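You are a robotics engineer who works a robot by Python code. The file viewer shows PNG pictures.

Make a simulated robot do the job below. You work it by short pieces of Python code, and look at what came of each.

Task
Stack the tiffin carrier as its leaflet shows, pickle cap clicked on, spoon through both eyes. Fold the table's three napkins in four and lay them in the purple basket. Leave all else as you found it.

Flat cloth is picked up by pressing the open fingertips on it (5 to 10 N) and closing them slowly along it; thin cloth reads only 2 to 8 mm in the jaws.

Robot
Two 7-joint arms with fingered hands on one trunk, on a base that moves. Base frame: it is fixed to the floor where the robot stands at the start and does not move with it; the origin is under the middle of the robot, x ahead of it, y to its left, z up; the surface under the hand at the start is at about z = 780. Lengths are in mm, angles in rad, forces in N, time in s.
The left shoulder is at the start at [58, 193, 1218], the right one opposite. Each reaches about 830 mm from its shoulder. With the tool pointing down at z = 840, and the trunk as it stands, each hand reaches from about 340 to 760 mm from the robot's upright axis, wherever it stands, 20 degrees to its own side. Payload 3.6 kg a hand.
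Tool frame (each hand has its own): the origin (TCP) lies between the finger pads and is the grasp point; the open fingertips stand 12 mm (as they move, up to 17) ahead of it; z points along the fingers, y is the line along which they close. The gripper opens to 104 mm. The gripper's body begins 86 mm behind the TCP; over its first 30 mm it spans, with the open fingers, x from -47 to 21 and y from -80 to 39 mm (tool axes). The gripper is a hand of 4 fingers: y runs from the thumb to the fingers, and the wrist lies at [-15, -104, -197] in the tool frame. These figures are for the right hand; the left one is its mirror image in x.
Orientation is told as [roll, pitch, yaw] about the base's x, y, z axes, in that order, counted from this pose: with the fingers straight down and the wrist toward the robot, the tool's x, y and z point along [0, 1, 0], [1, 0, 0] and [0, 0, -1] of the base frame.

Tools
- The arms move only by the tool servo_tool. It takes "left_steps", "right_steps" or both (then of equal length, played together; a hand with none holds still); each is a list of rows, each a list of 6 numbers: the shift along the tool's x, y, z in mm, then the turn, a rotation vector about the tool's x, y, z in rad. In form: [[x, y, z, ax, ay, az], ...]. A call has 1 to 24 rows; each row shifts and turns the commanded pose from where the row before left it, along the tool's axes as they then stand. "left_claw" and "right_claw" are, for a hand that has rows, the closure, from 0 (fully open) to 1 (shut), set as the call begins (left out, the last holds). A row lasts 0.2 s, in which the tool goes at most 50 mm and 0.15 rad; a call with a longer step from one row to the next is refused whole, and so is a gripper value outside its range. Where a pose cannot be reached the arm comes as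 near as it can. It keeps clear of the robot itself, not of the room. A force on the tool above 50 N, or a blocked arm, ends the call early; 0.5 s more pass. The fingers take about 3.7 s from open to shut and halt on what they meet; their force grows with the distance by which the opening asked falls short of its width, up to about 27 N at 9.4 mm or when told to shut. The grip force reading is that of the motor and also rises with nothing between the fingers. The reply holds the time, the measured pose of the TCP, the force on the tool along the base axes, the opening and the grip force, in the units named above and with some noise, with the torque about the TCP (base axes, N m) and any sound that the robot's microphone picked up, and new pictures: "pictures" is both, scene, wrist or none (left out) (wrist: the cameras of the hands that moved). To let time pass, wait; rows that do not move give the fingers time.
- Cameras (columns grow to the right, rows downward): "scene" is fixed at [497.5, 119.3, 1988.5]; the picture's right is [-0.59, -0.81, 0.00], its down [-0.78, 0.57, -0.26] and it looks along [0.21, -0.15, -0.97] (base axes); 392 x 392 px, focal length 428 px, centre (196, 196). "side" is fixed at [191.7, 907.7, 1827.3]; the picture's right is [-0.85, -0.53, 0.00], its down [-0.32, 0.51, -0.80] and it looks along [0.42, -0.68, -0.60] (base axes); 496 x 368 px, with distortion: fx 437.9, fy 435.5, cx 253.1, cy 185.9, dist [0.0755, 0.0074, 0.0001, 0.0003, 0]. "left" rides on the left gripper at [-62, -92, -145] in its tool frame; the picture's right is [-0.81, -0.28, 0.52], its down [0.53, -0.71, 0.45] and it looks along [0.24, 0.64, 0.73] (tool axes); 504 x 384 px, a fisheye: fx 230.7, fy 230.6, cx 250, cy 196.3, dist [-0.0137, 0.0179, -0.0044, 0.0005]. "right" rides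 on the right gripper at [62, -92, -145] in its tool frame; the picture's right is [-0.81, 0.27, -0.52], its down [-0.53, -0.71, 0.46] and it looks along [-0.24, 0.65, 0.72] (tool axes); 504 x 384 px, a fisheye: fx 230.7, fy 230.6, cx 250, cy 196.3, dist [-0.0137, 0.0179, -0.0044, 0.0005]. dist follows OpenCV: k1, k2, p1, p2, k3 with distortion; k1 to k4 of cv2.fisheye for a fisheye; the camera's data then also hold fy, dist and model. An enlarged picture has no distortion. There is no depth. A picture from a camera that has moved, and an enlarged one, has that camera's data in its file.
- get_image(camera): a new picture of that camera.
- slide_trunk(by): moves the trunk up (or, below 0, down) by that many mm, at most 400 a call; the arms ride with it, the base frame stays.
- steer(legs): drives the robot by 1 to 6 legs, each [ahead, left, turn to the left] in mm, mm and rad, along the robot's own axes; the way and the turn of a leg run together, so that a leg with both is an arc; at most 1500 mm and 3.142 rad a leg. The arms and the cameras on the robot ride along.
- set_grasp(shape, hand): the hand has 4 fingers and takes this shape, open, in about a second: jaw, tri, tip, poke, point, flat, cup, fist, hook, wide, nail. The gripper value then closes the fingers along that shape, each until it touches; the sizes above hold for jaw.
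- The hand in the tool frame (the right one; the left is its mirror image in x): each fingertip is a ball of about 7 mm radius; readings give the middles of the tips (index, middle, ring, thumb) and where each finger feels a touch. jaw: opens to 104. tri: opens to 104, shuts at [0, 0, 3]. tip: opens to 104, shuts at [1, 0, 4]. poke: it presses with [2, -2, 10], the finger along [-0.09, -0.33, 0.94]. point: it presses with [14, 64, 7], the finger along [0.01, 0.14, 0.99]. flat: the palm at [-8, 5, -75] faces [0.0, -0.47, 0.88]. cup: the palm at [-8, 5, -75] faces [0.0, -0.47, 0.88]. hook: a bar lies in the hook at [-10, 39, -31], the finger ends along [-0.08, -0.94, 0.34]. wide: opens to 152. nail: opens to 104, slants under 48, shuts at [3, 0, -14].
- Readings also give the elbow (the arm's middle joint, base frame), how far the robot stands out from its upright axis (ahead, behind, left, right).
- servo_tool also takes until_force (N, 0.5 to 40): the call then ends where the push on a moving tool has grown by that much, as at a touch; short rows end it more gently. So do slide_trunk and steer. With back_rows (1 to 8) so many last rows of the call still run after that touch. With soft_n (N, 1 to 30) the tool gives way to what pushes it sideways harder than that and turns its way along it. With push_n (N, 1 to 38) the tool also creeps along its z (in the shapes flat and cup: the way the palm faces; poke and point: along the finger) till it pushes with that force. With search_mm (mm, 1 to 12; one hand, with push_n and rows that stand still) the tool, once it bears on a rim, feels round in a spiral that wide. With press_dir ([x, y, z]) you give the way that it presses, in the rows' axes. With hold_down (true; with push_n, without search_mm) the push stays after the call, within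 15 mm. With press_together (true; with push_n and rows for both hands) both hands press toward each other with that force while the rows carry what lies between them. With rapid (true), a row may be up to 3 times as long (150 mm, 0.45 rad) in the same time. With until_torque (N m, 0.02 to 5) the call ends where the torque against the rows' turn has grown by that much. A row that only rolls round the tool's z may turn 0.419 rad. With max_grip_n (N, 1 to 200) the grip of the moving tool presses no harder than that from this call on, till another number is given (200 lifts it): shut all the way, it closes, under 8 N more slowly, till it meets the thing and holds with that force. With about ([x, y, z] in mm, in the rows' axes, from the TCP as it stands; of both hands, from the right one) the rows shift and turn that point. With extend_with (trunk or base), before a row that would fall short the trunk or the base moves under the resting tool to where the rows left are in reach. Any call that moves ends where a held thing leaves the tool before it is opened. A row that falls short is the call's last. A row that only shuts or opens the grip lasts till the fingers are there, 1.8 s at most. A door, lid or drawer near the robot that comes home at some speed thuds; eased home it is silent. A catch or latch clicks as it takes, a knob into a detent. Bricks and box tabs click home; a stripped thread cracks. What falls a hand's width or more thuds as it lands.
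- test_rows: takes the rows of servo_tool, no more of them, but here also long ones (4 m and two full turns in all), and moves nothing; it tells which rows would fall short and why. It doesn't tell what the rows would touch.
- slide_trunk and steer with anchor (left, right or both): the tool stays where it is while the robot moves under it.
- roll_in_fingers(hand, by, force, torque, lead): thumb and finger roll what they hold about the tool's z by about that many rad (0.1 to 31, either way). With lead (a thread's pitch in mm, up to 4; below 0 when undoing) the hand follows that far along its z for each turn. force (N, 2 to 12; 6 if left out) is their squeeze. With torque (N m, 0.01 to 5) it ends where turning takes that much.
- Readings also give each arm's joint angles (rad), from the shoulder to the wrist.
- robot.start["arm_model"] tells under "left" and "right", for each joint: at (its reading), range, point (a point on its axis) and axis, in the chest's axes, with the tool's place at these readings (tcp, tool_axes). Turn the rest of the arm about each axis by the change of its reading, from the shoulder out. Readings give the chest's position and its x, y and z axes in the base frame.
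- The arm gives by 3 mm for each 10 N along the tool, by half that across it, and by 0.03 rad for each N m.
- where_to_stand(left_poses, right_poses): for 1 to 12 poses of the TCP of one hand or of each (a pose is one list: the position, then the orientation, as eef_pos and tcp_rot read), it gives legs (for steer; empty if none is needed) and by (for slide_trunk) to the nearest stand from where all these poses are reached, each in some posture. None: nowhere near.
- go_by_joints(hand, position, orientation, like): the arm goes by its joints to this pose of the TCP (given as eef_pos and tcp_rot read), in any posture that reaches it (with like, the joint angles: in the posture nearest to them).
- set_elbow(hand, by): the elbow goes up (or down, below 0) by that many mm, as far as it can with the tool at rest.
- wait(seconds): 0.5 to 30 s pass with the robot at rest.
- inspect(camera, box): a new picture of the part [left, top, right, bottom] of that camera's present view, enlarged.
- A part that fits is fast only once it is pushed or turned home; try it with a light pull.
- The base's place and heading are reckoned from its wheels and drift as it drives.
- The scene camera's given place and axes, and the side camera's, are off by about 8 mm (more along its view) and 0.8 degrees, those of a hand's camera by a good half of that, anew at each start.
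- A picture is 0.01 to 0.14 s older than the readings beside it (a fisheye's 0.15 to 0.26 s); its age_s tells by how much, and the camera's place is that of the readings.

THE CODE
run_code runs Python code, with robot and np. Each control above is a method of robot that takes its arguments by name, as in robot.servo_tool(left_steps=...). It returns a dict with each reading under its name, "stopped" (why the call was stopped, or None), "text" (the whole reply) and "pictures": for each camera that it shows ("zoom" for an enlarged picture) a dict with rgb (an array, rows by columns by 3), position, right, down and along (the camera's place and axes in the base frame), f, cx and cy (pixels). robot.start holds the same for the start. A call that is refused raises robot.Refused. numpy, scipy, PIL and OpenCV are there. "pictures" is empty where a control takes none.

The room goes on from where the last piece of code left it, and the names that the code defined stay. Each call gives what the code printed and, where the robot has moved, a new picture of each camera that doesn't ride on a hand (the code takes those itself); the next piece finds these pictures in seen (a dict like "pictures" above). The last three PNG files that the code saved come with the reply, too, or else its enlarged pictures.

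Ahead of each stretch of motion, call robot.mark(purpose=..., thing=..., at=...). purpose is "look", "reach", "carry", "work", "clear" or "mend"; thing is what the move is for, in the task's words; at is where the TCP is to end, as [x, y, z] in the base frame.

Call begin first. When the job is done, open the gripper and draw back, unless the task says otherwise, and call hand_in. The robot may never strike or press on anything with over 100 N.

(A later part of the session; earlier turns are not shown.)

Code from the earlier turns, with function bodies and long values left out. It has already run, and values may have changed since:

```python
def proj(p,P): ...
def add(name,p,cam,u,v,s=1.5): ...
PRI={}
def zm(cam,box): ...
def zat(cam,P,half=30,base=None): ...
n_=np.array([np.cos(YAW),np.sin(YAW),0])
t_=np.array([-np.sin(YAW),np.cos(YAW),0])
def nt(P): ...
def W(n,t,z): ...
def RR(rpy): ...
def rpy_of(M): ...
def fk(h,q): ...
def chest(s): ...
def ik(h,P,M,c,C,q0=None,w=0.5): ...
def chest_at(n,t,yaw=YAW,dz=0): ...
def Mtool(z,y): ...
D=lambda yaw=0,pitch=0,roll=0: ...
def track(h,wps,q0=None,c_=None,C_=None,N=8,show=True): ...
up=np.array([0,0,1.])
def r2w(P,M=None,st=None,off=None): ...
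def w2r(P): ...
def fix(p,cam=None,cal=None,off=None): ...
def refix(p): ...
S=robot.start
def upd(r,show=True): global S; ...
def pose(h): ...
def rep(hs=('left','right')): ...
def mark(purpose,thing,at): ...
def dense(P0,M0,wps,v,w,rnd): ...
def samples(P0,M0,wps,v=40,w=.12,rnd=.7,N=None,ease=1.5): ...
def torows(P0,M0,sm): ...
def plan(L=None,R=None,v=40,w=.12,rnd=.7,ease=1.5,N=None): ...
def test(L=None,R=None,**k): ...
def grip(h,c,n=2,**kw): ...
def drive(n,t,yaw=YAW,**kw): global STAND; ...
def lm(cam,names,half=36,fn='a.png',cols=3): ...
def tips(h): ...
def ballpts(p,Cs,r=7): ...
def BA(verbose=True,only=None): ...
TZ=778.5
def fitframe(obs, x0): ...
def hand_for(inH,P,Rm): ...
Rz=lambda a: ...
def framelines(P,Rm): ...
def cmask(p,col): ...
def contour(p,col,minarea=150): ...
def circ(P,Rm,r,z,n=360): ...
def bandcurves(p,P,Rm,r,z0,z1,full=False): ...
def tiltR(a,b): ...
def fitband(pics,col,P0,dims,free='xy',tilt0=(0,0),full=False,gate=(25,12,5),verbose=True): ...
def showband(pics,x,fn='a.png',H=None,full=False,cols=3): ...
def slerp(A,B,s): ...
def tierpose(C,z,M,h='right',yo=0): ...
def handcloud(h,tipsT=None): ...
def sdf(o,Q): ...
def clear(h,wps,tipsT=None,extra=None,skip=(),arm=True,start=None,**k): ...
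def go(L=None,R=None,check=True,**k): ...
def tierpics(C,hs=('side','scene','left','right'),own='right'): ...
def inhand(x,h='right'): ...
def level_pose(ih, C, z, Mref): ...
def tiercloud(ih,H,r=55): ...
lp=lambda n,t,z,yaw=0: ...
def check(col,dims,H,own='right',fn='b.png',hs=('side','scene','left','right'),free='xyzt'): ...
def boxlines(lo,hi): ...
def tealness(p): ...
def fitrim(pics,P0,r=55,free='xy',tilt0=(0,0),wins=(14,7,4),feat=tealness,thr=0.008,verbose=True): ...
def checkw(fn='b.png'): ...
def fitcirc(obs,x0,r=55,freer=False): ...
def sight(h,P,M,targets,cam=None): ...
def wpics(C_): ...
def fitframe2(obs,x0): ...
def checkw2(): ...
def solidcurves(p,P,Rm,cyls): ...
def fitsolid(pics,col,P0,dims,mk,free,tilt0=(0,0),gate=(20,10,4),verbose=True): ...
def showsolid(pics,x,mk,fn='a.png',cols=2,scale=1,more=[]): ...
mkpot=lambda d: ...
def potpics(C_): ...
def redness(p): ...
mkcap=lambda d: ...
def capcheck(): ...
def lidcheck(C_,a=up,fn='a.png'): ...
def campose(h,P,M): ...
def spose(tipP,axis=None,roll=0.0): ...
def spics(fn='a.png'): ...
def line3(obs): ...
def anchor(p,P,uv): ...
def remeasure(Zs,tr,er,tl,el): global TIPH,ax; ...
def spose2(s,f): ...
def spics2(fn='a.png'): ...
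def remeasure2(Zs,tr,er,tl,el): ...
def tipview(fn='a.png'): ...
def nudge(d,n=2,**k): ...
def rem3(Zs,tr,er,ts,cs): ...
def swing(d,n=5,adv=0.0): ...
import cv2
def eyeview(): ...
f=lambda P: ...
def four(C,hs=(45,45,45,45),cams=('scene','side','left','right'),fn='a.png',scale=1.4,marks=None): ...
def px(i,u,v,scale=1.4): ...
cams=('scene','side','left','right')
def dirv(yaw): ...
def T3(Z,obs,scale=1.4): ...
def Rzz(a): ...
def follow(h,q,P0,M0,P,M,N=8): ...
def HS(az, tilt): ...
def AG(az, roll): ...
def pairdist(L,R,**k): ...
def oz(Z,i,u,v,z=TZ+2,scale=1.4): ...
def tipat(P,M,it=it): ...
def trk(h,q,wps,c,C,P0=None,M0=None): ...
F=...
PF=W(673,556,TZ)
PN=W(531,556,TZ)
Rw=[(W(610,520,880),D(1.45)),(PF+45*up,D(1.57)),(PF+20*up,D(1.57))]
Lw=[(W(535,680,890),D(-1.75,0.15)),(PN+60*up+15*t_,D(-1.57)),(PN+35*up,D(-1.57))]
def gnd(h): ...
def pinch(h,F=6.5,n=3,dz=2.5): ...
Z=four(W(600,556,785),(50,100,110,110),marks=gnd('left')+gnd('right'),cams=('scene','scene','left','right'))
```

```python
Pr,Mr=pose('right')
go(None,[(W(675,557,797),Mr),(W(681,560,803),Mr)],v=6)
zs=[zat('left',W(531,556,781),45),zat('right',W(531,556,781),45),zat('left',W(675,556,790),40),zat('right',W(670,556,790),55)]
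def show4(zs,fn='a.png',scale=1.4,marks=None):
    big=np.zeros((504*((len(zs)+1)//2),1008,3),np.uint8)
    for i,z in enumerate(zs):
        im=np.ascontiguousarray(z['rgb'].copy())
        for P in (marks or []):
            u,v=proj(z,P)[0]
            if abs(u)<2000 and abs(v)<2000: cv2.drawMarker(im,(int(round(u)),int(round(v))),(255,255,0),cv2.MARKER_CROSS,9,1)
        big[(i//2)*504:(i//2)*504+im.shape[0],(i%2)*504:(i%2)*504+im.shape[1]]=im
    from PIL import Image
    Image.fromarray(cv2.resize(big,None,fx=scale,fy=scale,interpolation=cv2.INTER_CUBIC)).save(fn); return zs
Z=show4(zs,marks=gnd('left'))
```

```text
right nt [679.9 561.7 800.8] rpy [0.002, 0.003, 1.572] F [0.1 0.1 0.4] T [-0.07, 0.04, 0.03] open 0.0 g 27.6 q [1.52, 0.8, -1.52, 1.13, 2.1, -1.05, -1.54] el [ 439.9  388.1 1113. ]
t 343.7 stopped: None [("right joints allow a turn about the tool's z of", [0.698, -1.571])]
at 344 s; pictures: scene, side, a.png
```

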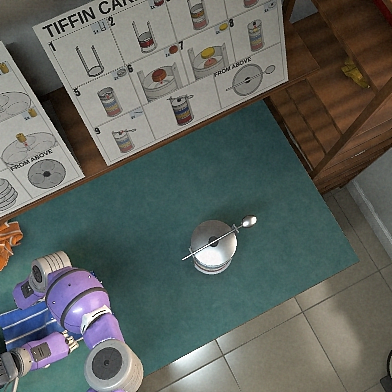

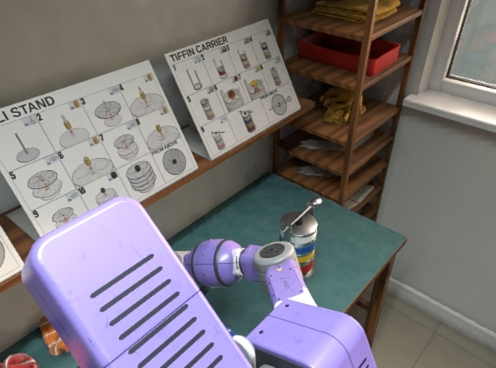

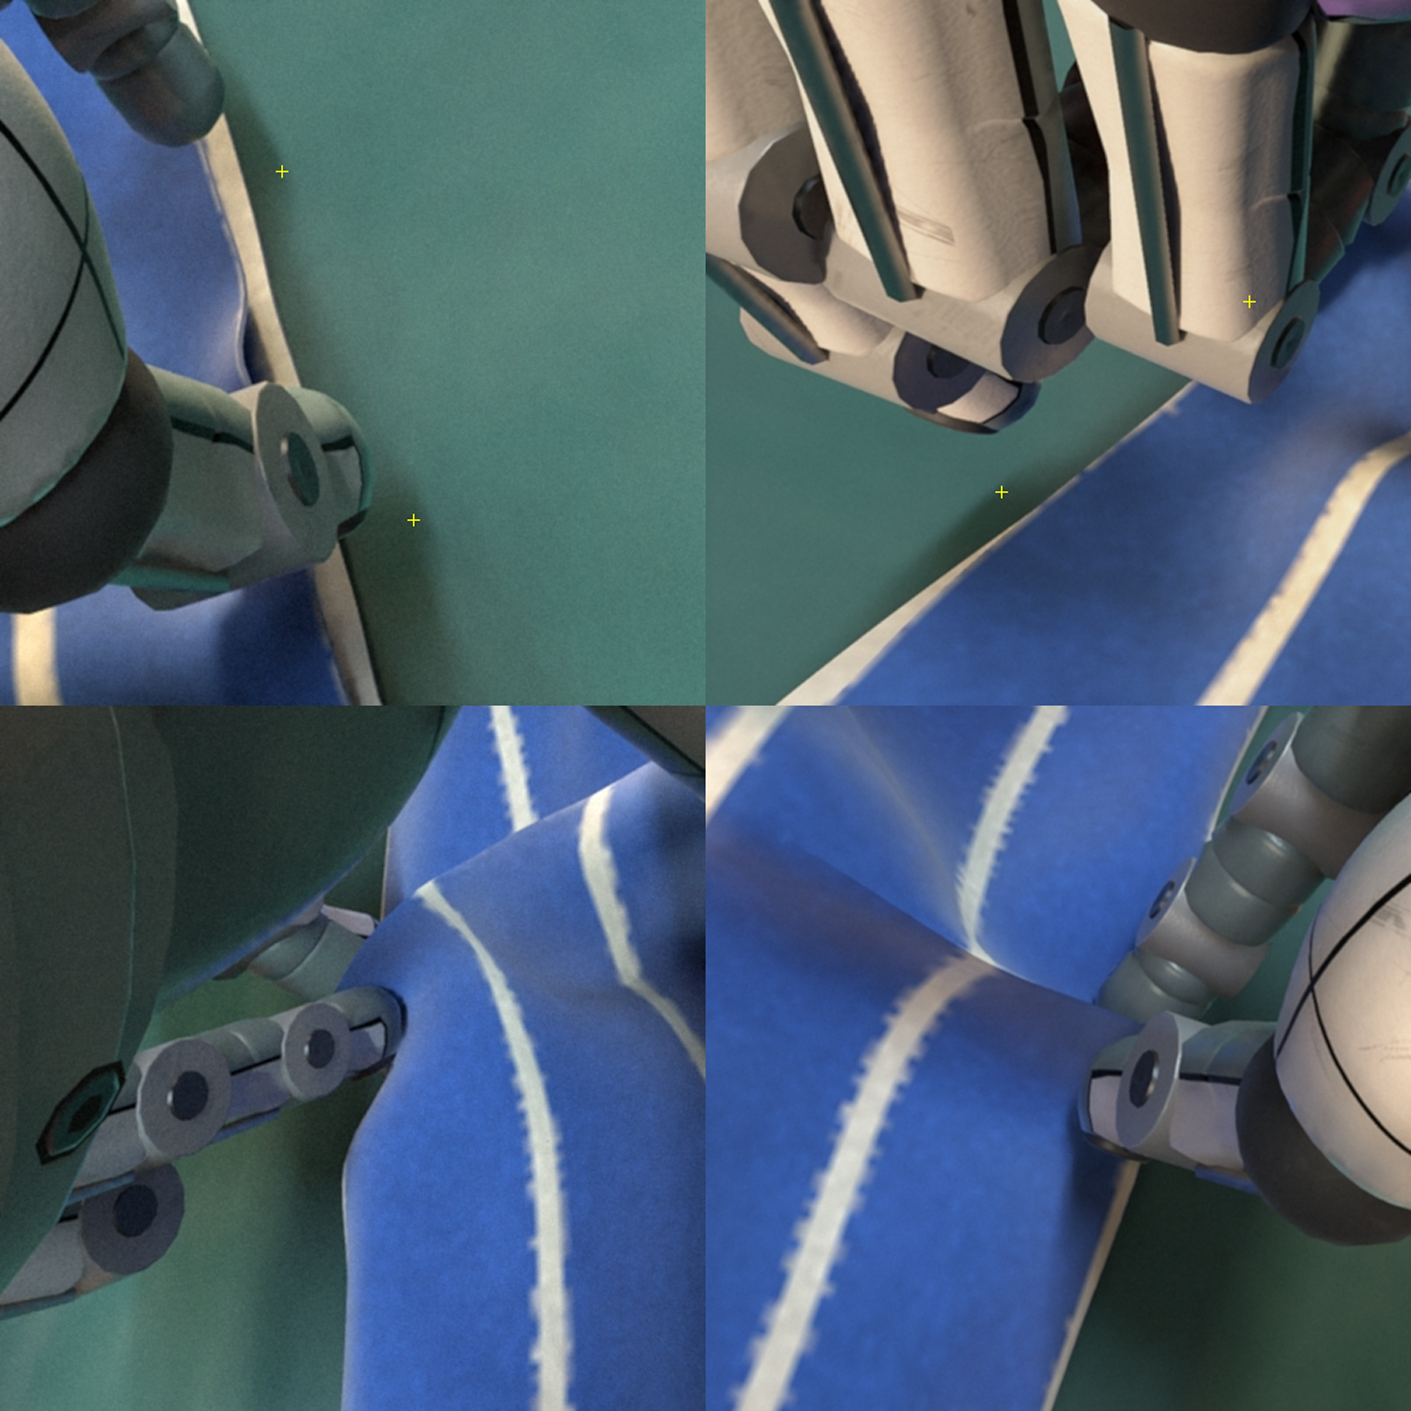

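```python
for i,u,v in [(0,226,125),(0,268,285),(0,358,600),(0,205,150),(0,320,600),(1,1000,540),(1,790,697),(1,840,697)]: print(i,nt(oz(Z,i,u,v,TZ+1.5)))
zs=[zat('left',W(560,700,781),60),zat('right',W(560,410,781),70),zat('scene',W(600,690,781),35),zat('left',W(560,410,781),50)]
Z2=show4(zs)
```

```text
0 [536.2 518.7 780. ]
0 [538.5 545.  780. ]
0 [541.2 588.2 780. ]
0 [540.6 520.5 780. ]
0 [545.9 586.1 780. ]
1 [535.4 524.6 780. ]
1 [534.2 495.4 780. ]
1 [537.9 497.7 780. ]
at 344 s; pictures: a.png
```

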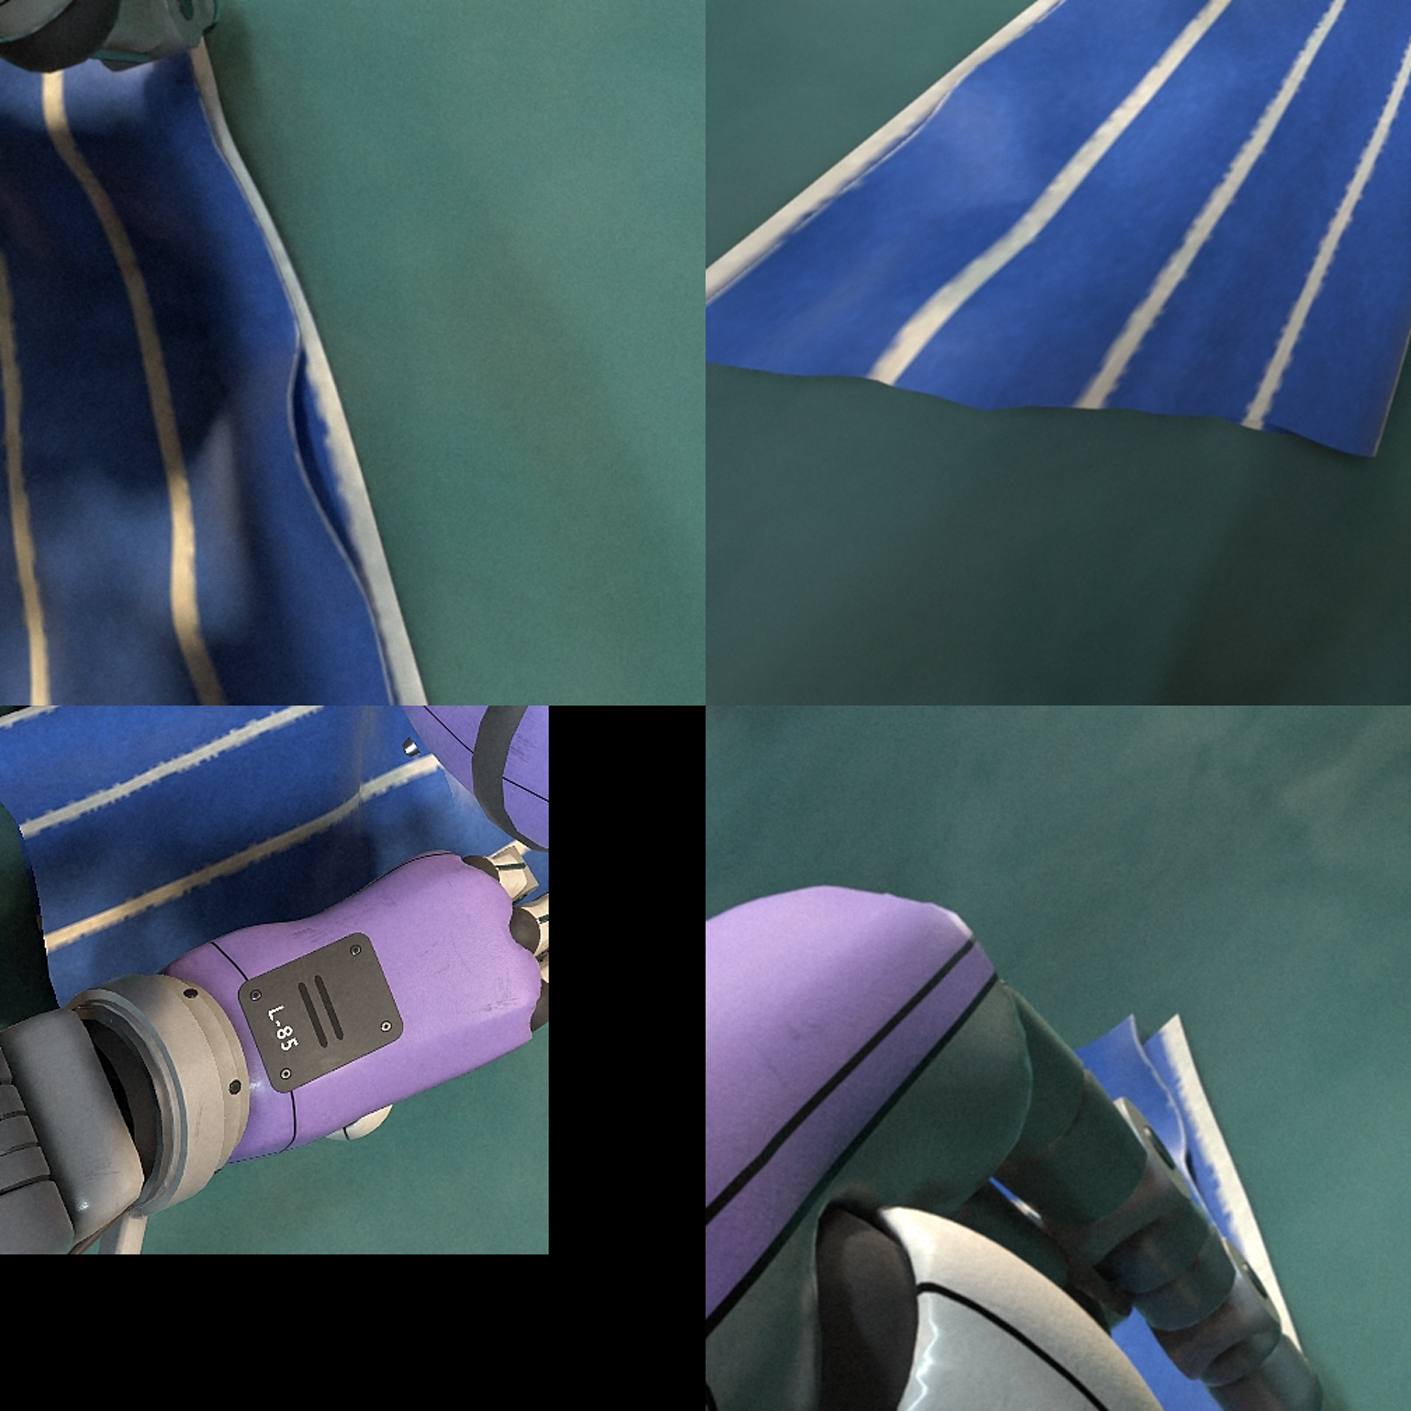

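```python
for i,u,v in [(3,1180,1014),(3,1133,1014),(1,880,383),(1,1090,407),(1,1375,456),(2,47,942),(2,22,832)]: print(i,nt(oz(Z2,i,u,v,TZ+2)))
z=zat('left',W(545,700,781),100); z2=zat('right',W(560,700,781),40); Z3=show4([z,z2])
```

```text
3 [534.5 411.6 780.5]
3 [544.4 402.2 780.5]
1 [574.  409.3 780.5]
1 [613.7 411.2 780.5]
1 [690.9 412.2 780.5]
2 [618.4 699.3 780.5]
2 [656.1 694.2 780.5]
at 344 s; pictures: a.png
```

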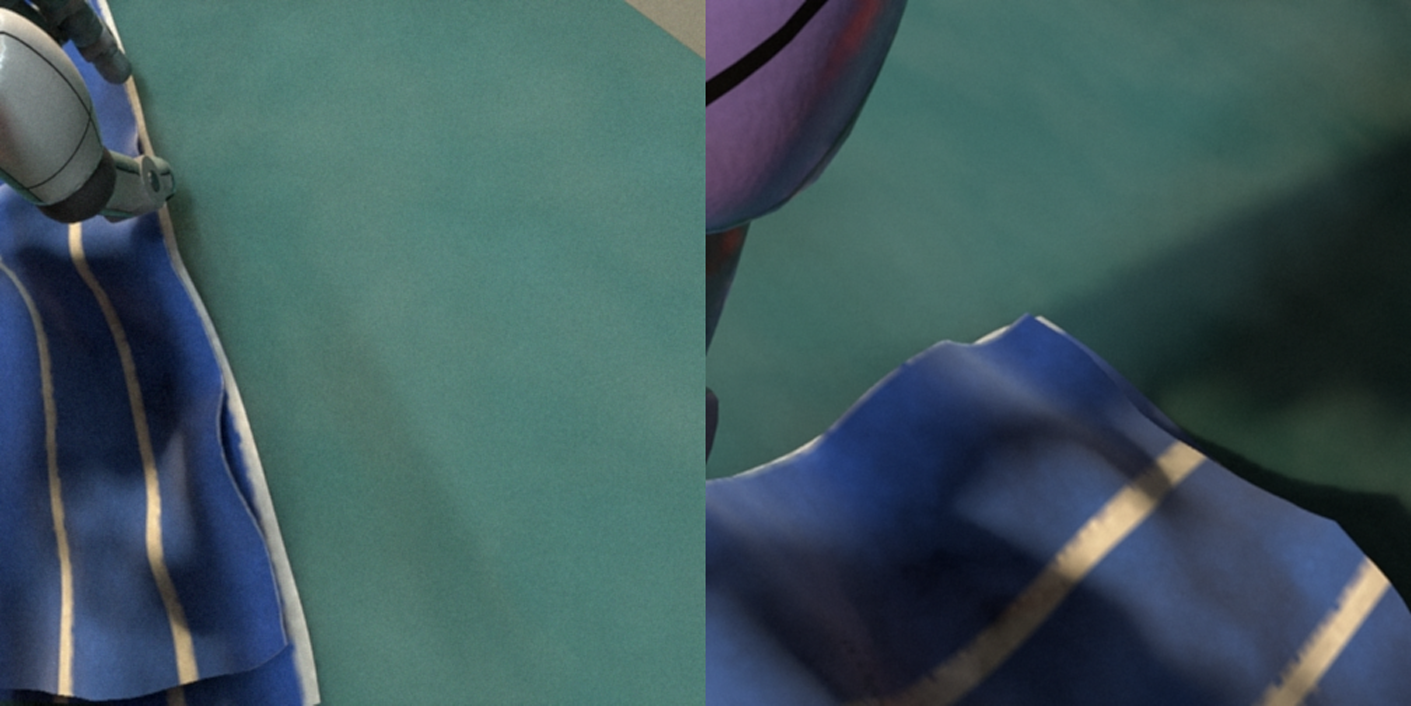

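```python
print(S['right_fingertips'])
ML=D(-1.64); PN=W(542.3,559,TZ)
mark('work','pinch the open end of the middle line',PN+12*up)
go([(PN+27*up,ML),(PN+18*up,ML)],None,v=10,show=False)
upd(robot.servo_tool(left_steps=[[0,0,1.2,0,0,0]]*2+[[0]*6]*2,push_n=6.5),False); rep(['left']); print(S['left_fingertips'])
Z=show4([zat('left',PN,45),zat('right',PN,45)],fn='b.png')
upd(robot.servo_tool(left_steps=[[0]*6]*5,left_claw=0.93,push_n=6.5),False); rep(['left']); print(S['left_fingertips'])
Z=show4([zat('left',PN,45),zat('right',PN,45)])
```

```text
[[2.7, -0.7, 2.6], [-7.3, -3.4, -59.1], [-25.3, -4.0, -65.7], [0.4, -14.1, 3.0]]
left nt [542.5 558.2 792.9] rpy [0.002, -0.005, -1.634] F [0.3 1.3 7.4] T [0.12, -0.03, 0.0] open 39.2 g 0.0 q [1.46, -0.06, -1.67, 1.27, 1.28, -0.74, -0.33] el [ 505.8  929.  1060. ]
t 346.1 stopped: None [('left_mean force', [-0.15, 1.21, 7.94]), ('right_mean force', [0.07, 0.07, 0.43]), ("left joints allow a turn about the tool's z of", [0.698, -1.745])]
[[0.0, 25.1, 3.9], [9.3, -4.2, -47.4], [24.7, -6.6, -54.4], [0.1, -27.0, 3.6]]
left nt [542.7 559.1 791.1] rpy [0.002, -0.003, -1.636] F [-0.   0.1  0.3] T [0.01, 0.0, 0.0] open 7.5 g 24.4 q [1.46, -0.06, -1.67, 1.27, 1.28, -0.74, -0.34] el [ 504.9  928.9 1059. ]
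t 347.8 stopped: stopped in row 1 (left hand): the held thing left the tool; the commanded pose is now the measured one [("left joints allow a turn about the tool's z of", [0.698, -1.92]), ('stopped in row 1 (left hand)', 'the held thing left the tool; the commanded pose is now the measured one')]
[[-7.7, 4.3, 1.9], [9.1, -2.7, -48.7], [24.7, -7.5, -58.1], [-1.2, -2.6, -0.2]]
at 348 s; pictures: scene, side, b.png, a.png
```

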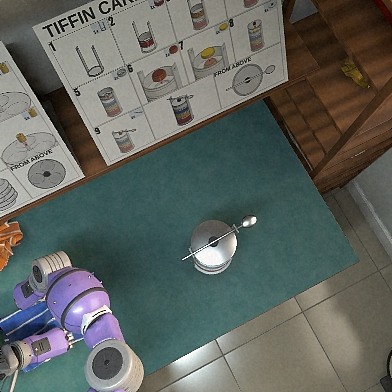

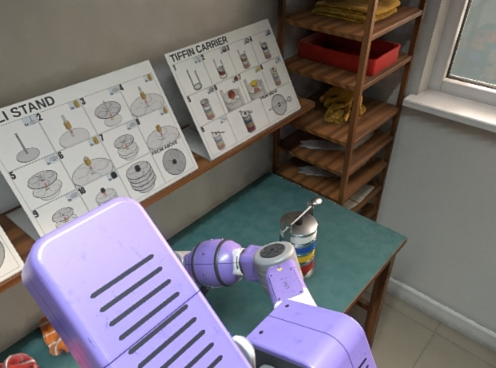

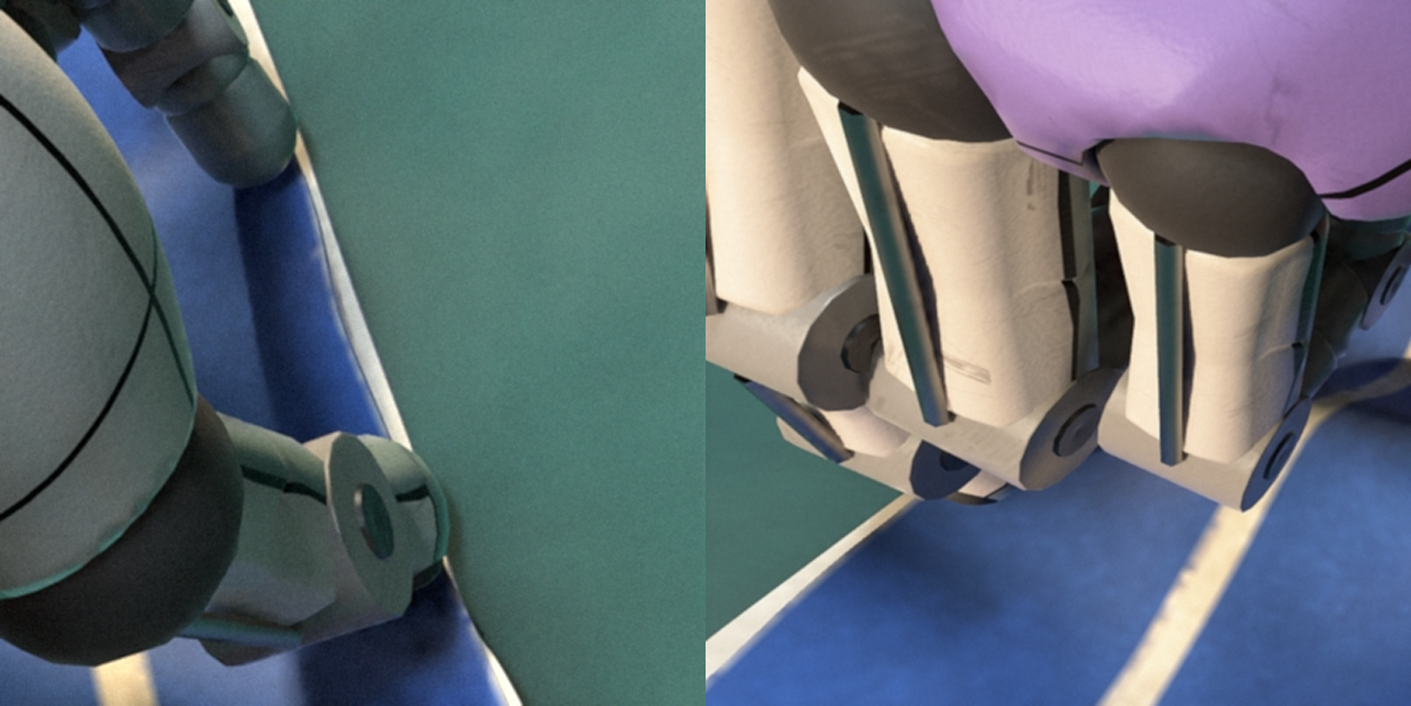

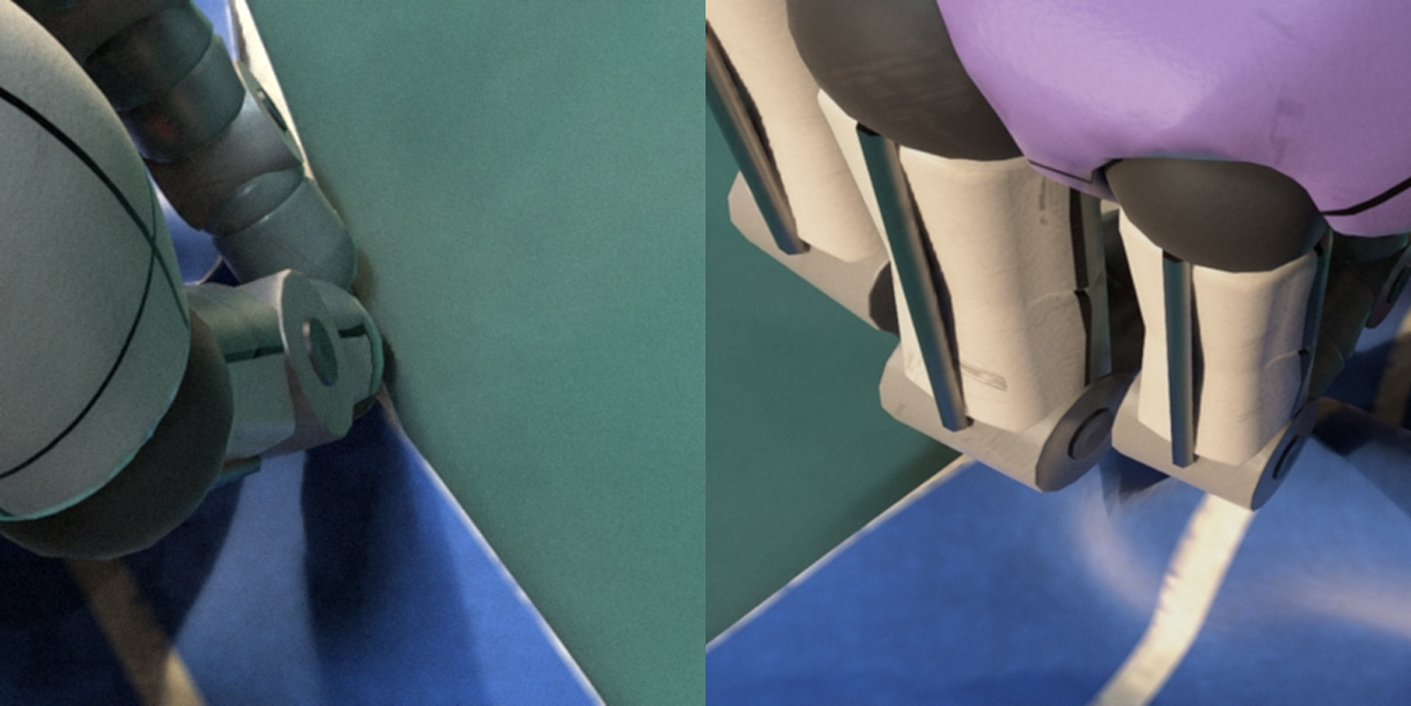

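```python
Z=show4([zat('left',PN+30*n_,110),zat('right',PN+40*n_,110),zat('scene',PN+30*n_,25),zat('left',PN+8*up,25)]); rep(['left'])
```

```text
left nt [542.7 559.1 791.1] rpy [0.002, -0.003, -1.636] F [-0.   0.1  0.3] T [0.01, 0.0, 0.0] open 7.5 g 24.4 q [1.46, -0.06, -1.67, 1.27, 1.28, -0.74, -0.34] el [ 504.9  928.9 1059. ]
t 347.8 stopped: stopped in row 1 (left hand): the held thing left the tool; the commanded pose is now the measured one [("left joints allow a turn about the tool's z of", [0.698, -1.92]), ('stopped in row 1 (left hand)', 'the held thing left the tool; the commanded pose is now the measured one')]
at 348 s; pictures: a.png
```

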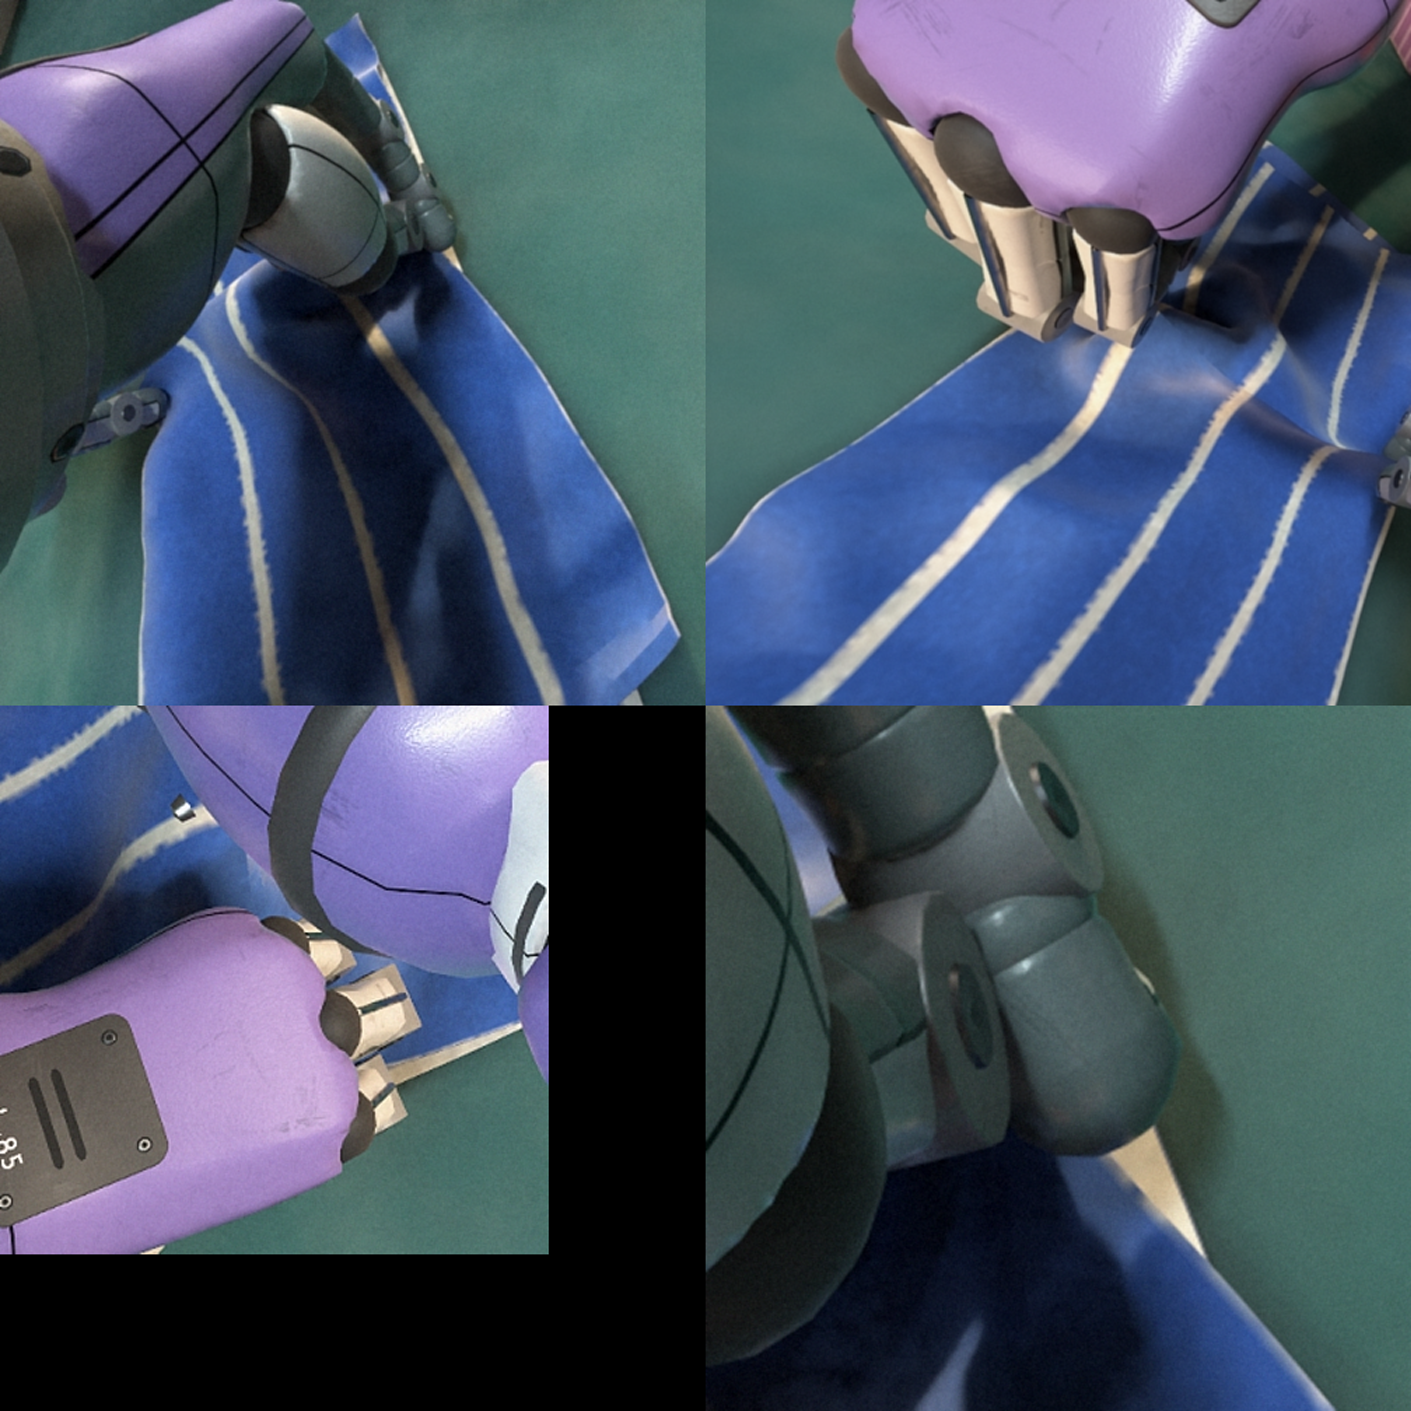

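```python
upd(robot.wait(seconds=0.5),False); rep(); print(S['left_fingertips'],S['right_fingertips'])
Z=show4([zat('left',PN+10*n_,70),zat('right',PN+10*n_,70)])
```

```text
left nt [542.7 558.7 792.6] rpy [0.002, -0.005, -1.636] F [ 0.8 -0.3  2.9] T [0.02, -0.01, -0.03] open 4.8 g 0.0 q [1.46, -0.06, -1.66, 1.27, 1.28, -0.74, -0.33] el [ 505.8  929.  1060. ]
right nt [679.9 561.6 800.8] rpy [0.002, 0.003, 1.572] F [-0.   0.2  0.5] T [-0.07, 0.02, 0.02] open 0.0 g 26.9 q [1.52, 0.8, -1.52, 1.13, 2.1, -1.05, -1.54] el [ 439.9  388.1 1113. ]
t 348.6 stopped: None [('left_mean force', [0.25, 0.02, 0.98]), ('right_mean force', [0.12, 0.11, 0.35])]
[[-2.4, 7.7, 4.1], [8.9, -3.8, -46.9], [24.9, -6.6, -56.0], [0.9, -9.6, 3.2]] [[2.7, -0.7, 2.6], [-7.3, -3.4, -59.1], [-25.3, -4.0, -65.7], [0.4, -14.1, 3.0]]
at 349 s; pictures: scene, side, a.png
```

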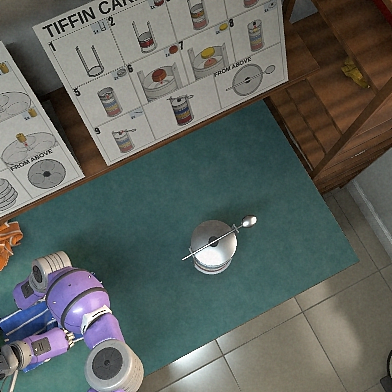

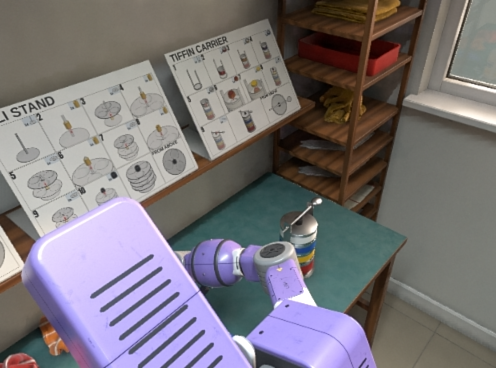

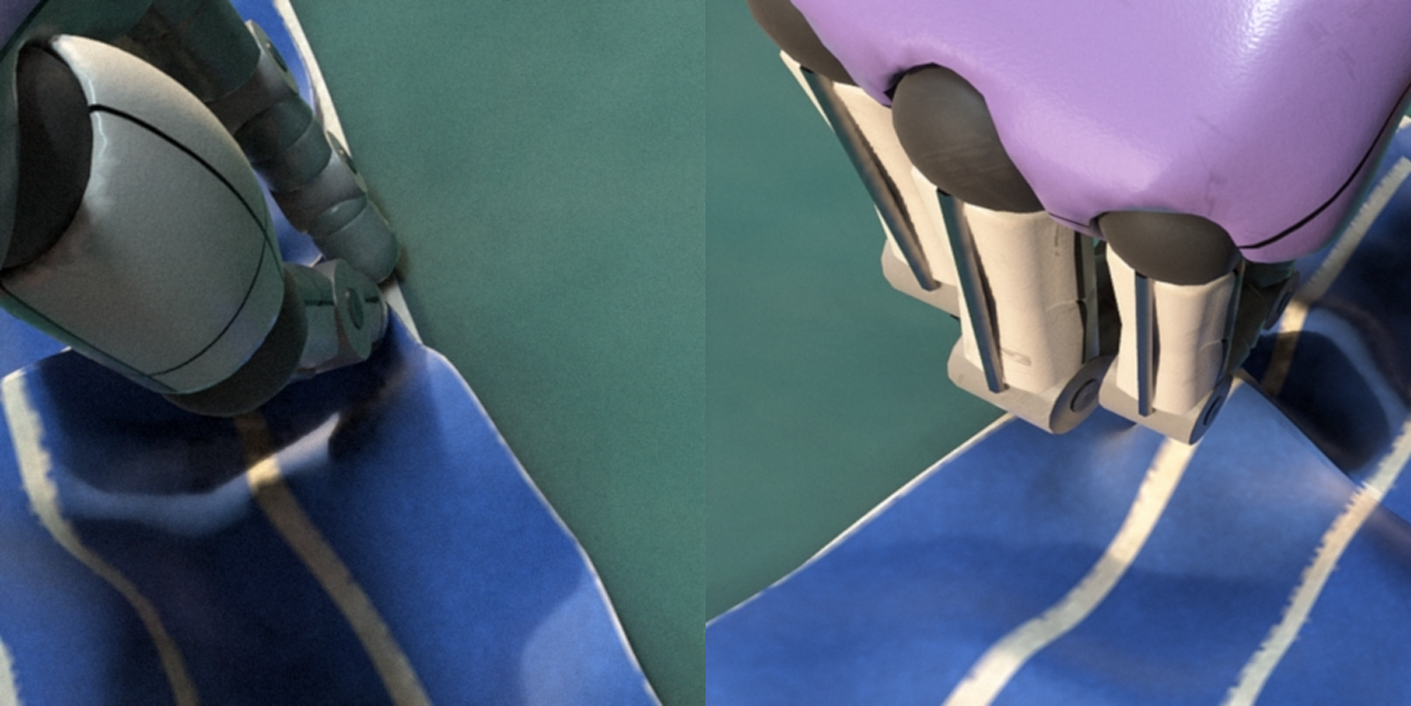

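```python
mark('mend','bare the lower layer of the blue napkin',W(570,559,793))
go([(W(541,559,803),ML),(W(548,559,812),ML)],None,v=8,show=False)
go([(W(556,559,812),ML),(W(556,559,797),ML)],None,lc=0.64,v=4,show=False,rnd=.3)
upd(robot.servo_tool(left_steps=[[0,0,1.2,0,0,0]]*2+[[0]*6]*2,push_n=5),False); rep(['left']); print(S['left_fingertips'])
Z=show4([zat('left',PN+10*n_,70),zat('right',PN+10*n_,70)],fn='b.png')
upd(robot.servo_tool(left_steps=[[3.5,0,0,0,0,0]]*4),False); rep(['left'])
Z=show4([zat('left',PN+10*n_,70),zat('right',PN+10*n_,70)])
```

```text
left nt [556.5 558.6 792.8] rpy [-0.002, -0.002, -1.641] F [0.8 0.7 6.2] T [0.0, -0.02, 0.02] open 38.5 g 0.1 q [1.42, -0.07, -1.58, 1.2, 1.29, -0.8, -0.44] el [ 498.5  923.9 1052. ]
t 353.4 stopped: None [('left_mean force', [0.77, 0.46, 6.17]), ('right_mean force', [0.27, 0.16, 0.61]), ("left joints allow a turn about the tool's z of", [0.698, -1.92])]
[[0.3, 24.6, 3.9], [8.8, -2.6, -47.0], [24.9, -6.6, -56.0], [0.7, -27.1, 3.0]]
left nt [568.8 557.1 793.1] rpy [-0.005, -0.002, -1.645] F [-1.5 -0.2  4.2] T [-0.11, 0.08, -0.05] open 38.5 g 0.0 q [1.42, -0.1, -1.56, 1.13, 1.34, -0.81, -0.52] el [ 498.6  916.8 1054. ]
t 354.7 stopped: None [("left joints allow a turn about the tool's z of", [0.524, -1.745])]
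at 355 s; pictures: scene, side, b.png, a.png
```

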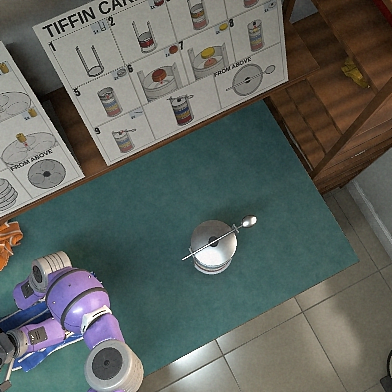

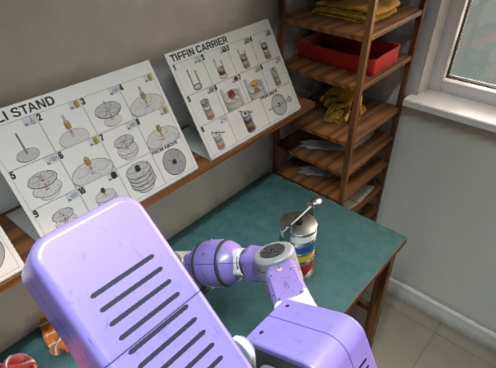

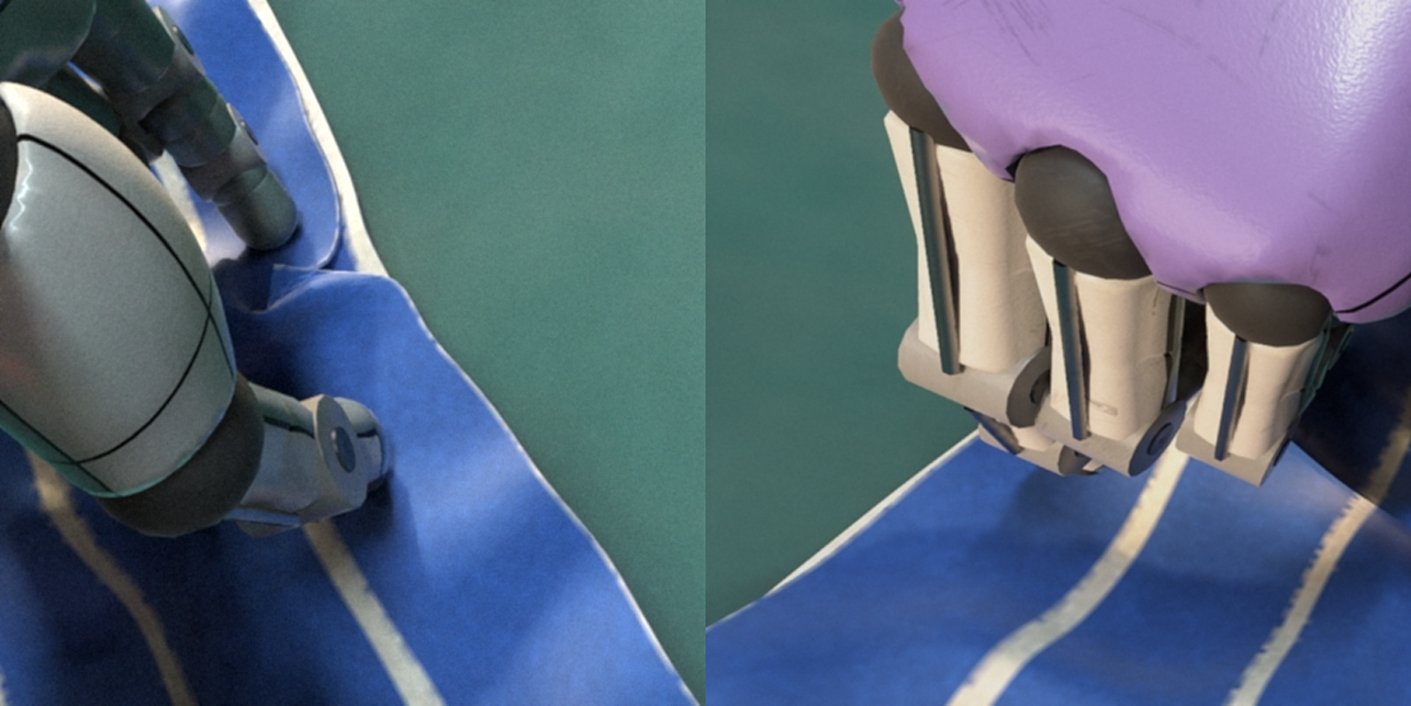

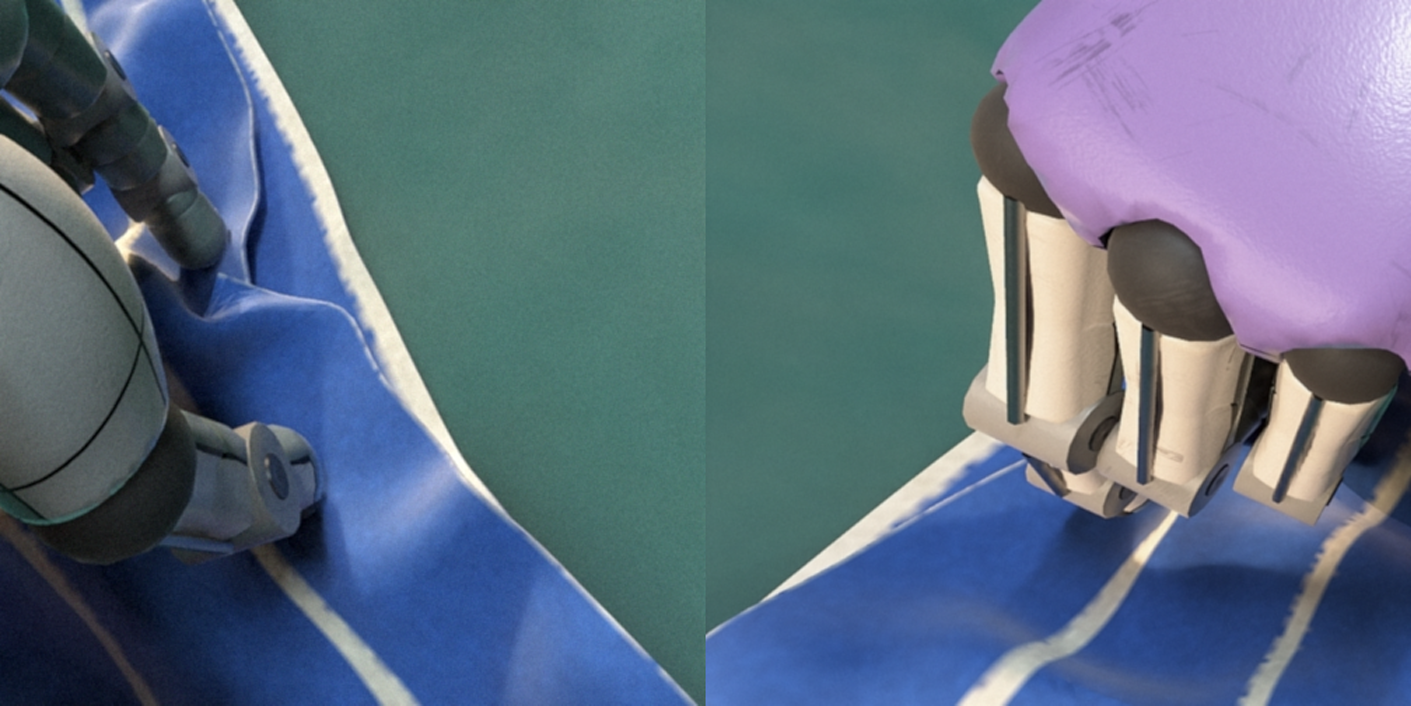

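```python
Z=show4([zat('left',W(560,670,781),90),zat('right',W(560,440,781),100),zat('scene',W(570,650,781),45),zat('left',W(550,420,781),45)])
```

```text
at 355 s; pictures: a.png
```

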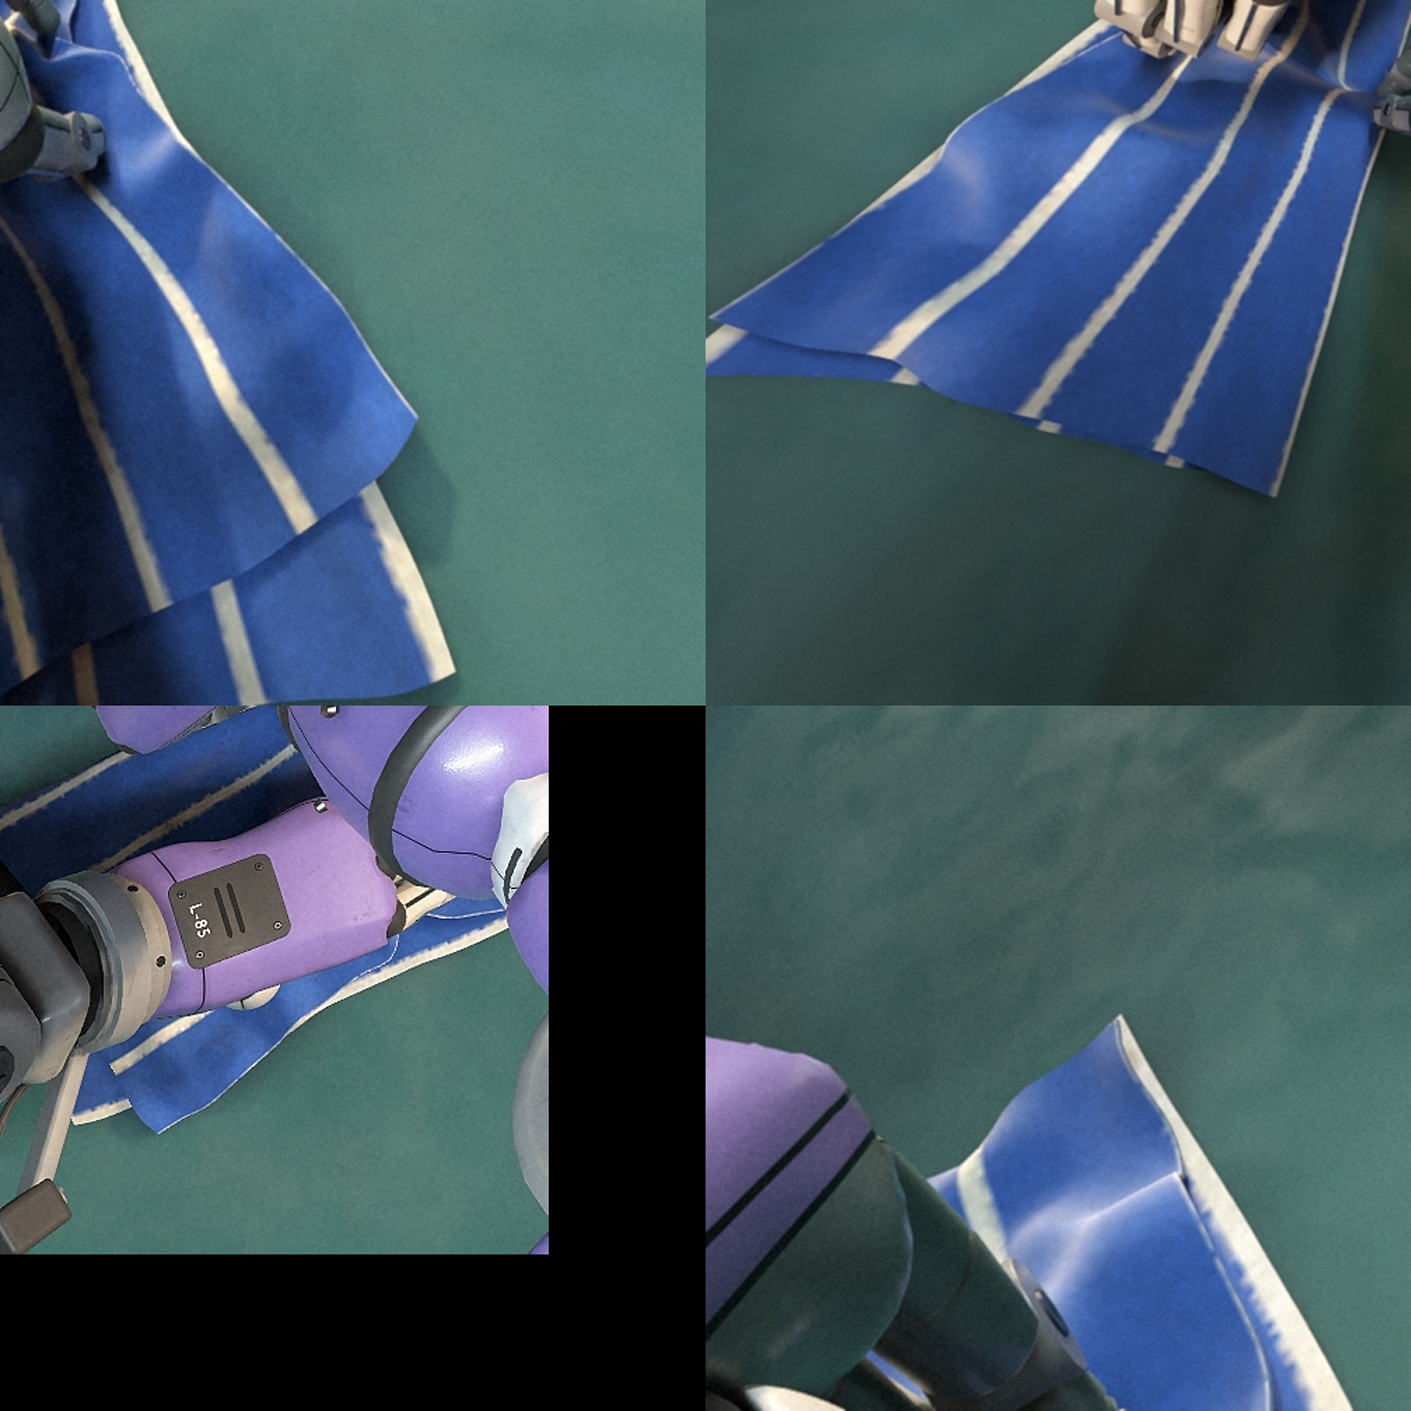

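```python
T3(Z,{0:(417,416),2:(159,1133)}); T3(Z,{0:(455,672),2:(74,1124)})
T3(Z,{1:(708,317),3:(1120,1016)}); print(nt(oz(Z,1,880,356)),nt(oz(Z,1,905,383)))
```

```text
[526.6 677.1 782.3] [0.3, 0.3]
[546.6 709.1 781.6] [0.4, 0.4]
[535.6 422.8 788.2] [0.3, 0.3]
[566.2 420.8 780.5] [575.5 417.4 780.5]
at 355 s; pictures: none, as the robot has not moved
```

```python
upd(robot.servo_tool(left_steps=[[0,-1.3,0,0,0,0]]*7,left_claw=0.25,push_n=5),False); rep(['left']); print(S['left_fingertips'])
Z=show4([zat('left',W(560,620,781),120),zat('right',W(560,480,781),110),zat('scene',W(570,650,781),45),zat('left',W(550,420,781),45)])
```

```text
left nt [569.8 565.2 792.4] rpy [-0.002, -0.003, -1.643] F [-0.2 -1.8  4.7] T [-0.11, 0.02, 0.01] open 30.0 g 2.0 q [1.42, -0.07, -1.56, 1.16, 1.33, -0.81, -0.51] el [ 499.2  926.  1052. ]
t 356.7 stopped: None [("left joints allow a turn about the tool's z of", [0.698, -1.92])]
[[-1.0, 19.9, 2.5], [8.1, -3.5, -55.9], [25.0, -6.7, -63.0], [-1.2, -18.2, 2.0]]
at 357 s; pictures: scene, side, a.png
```

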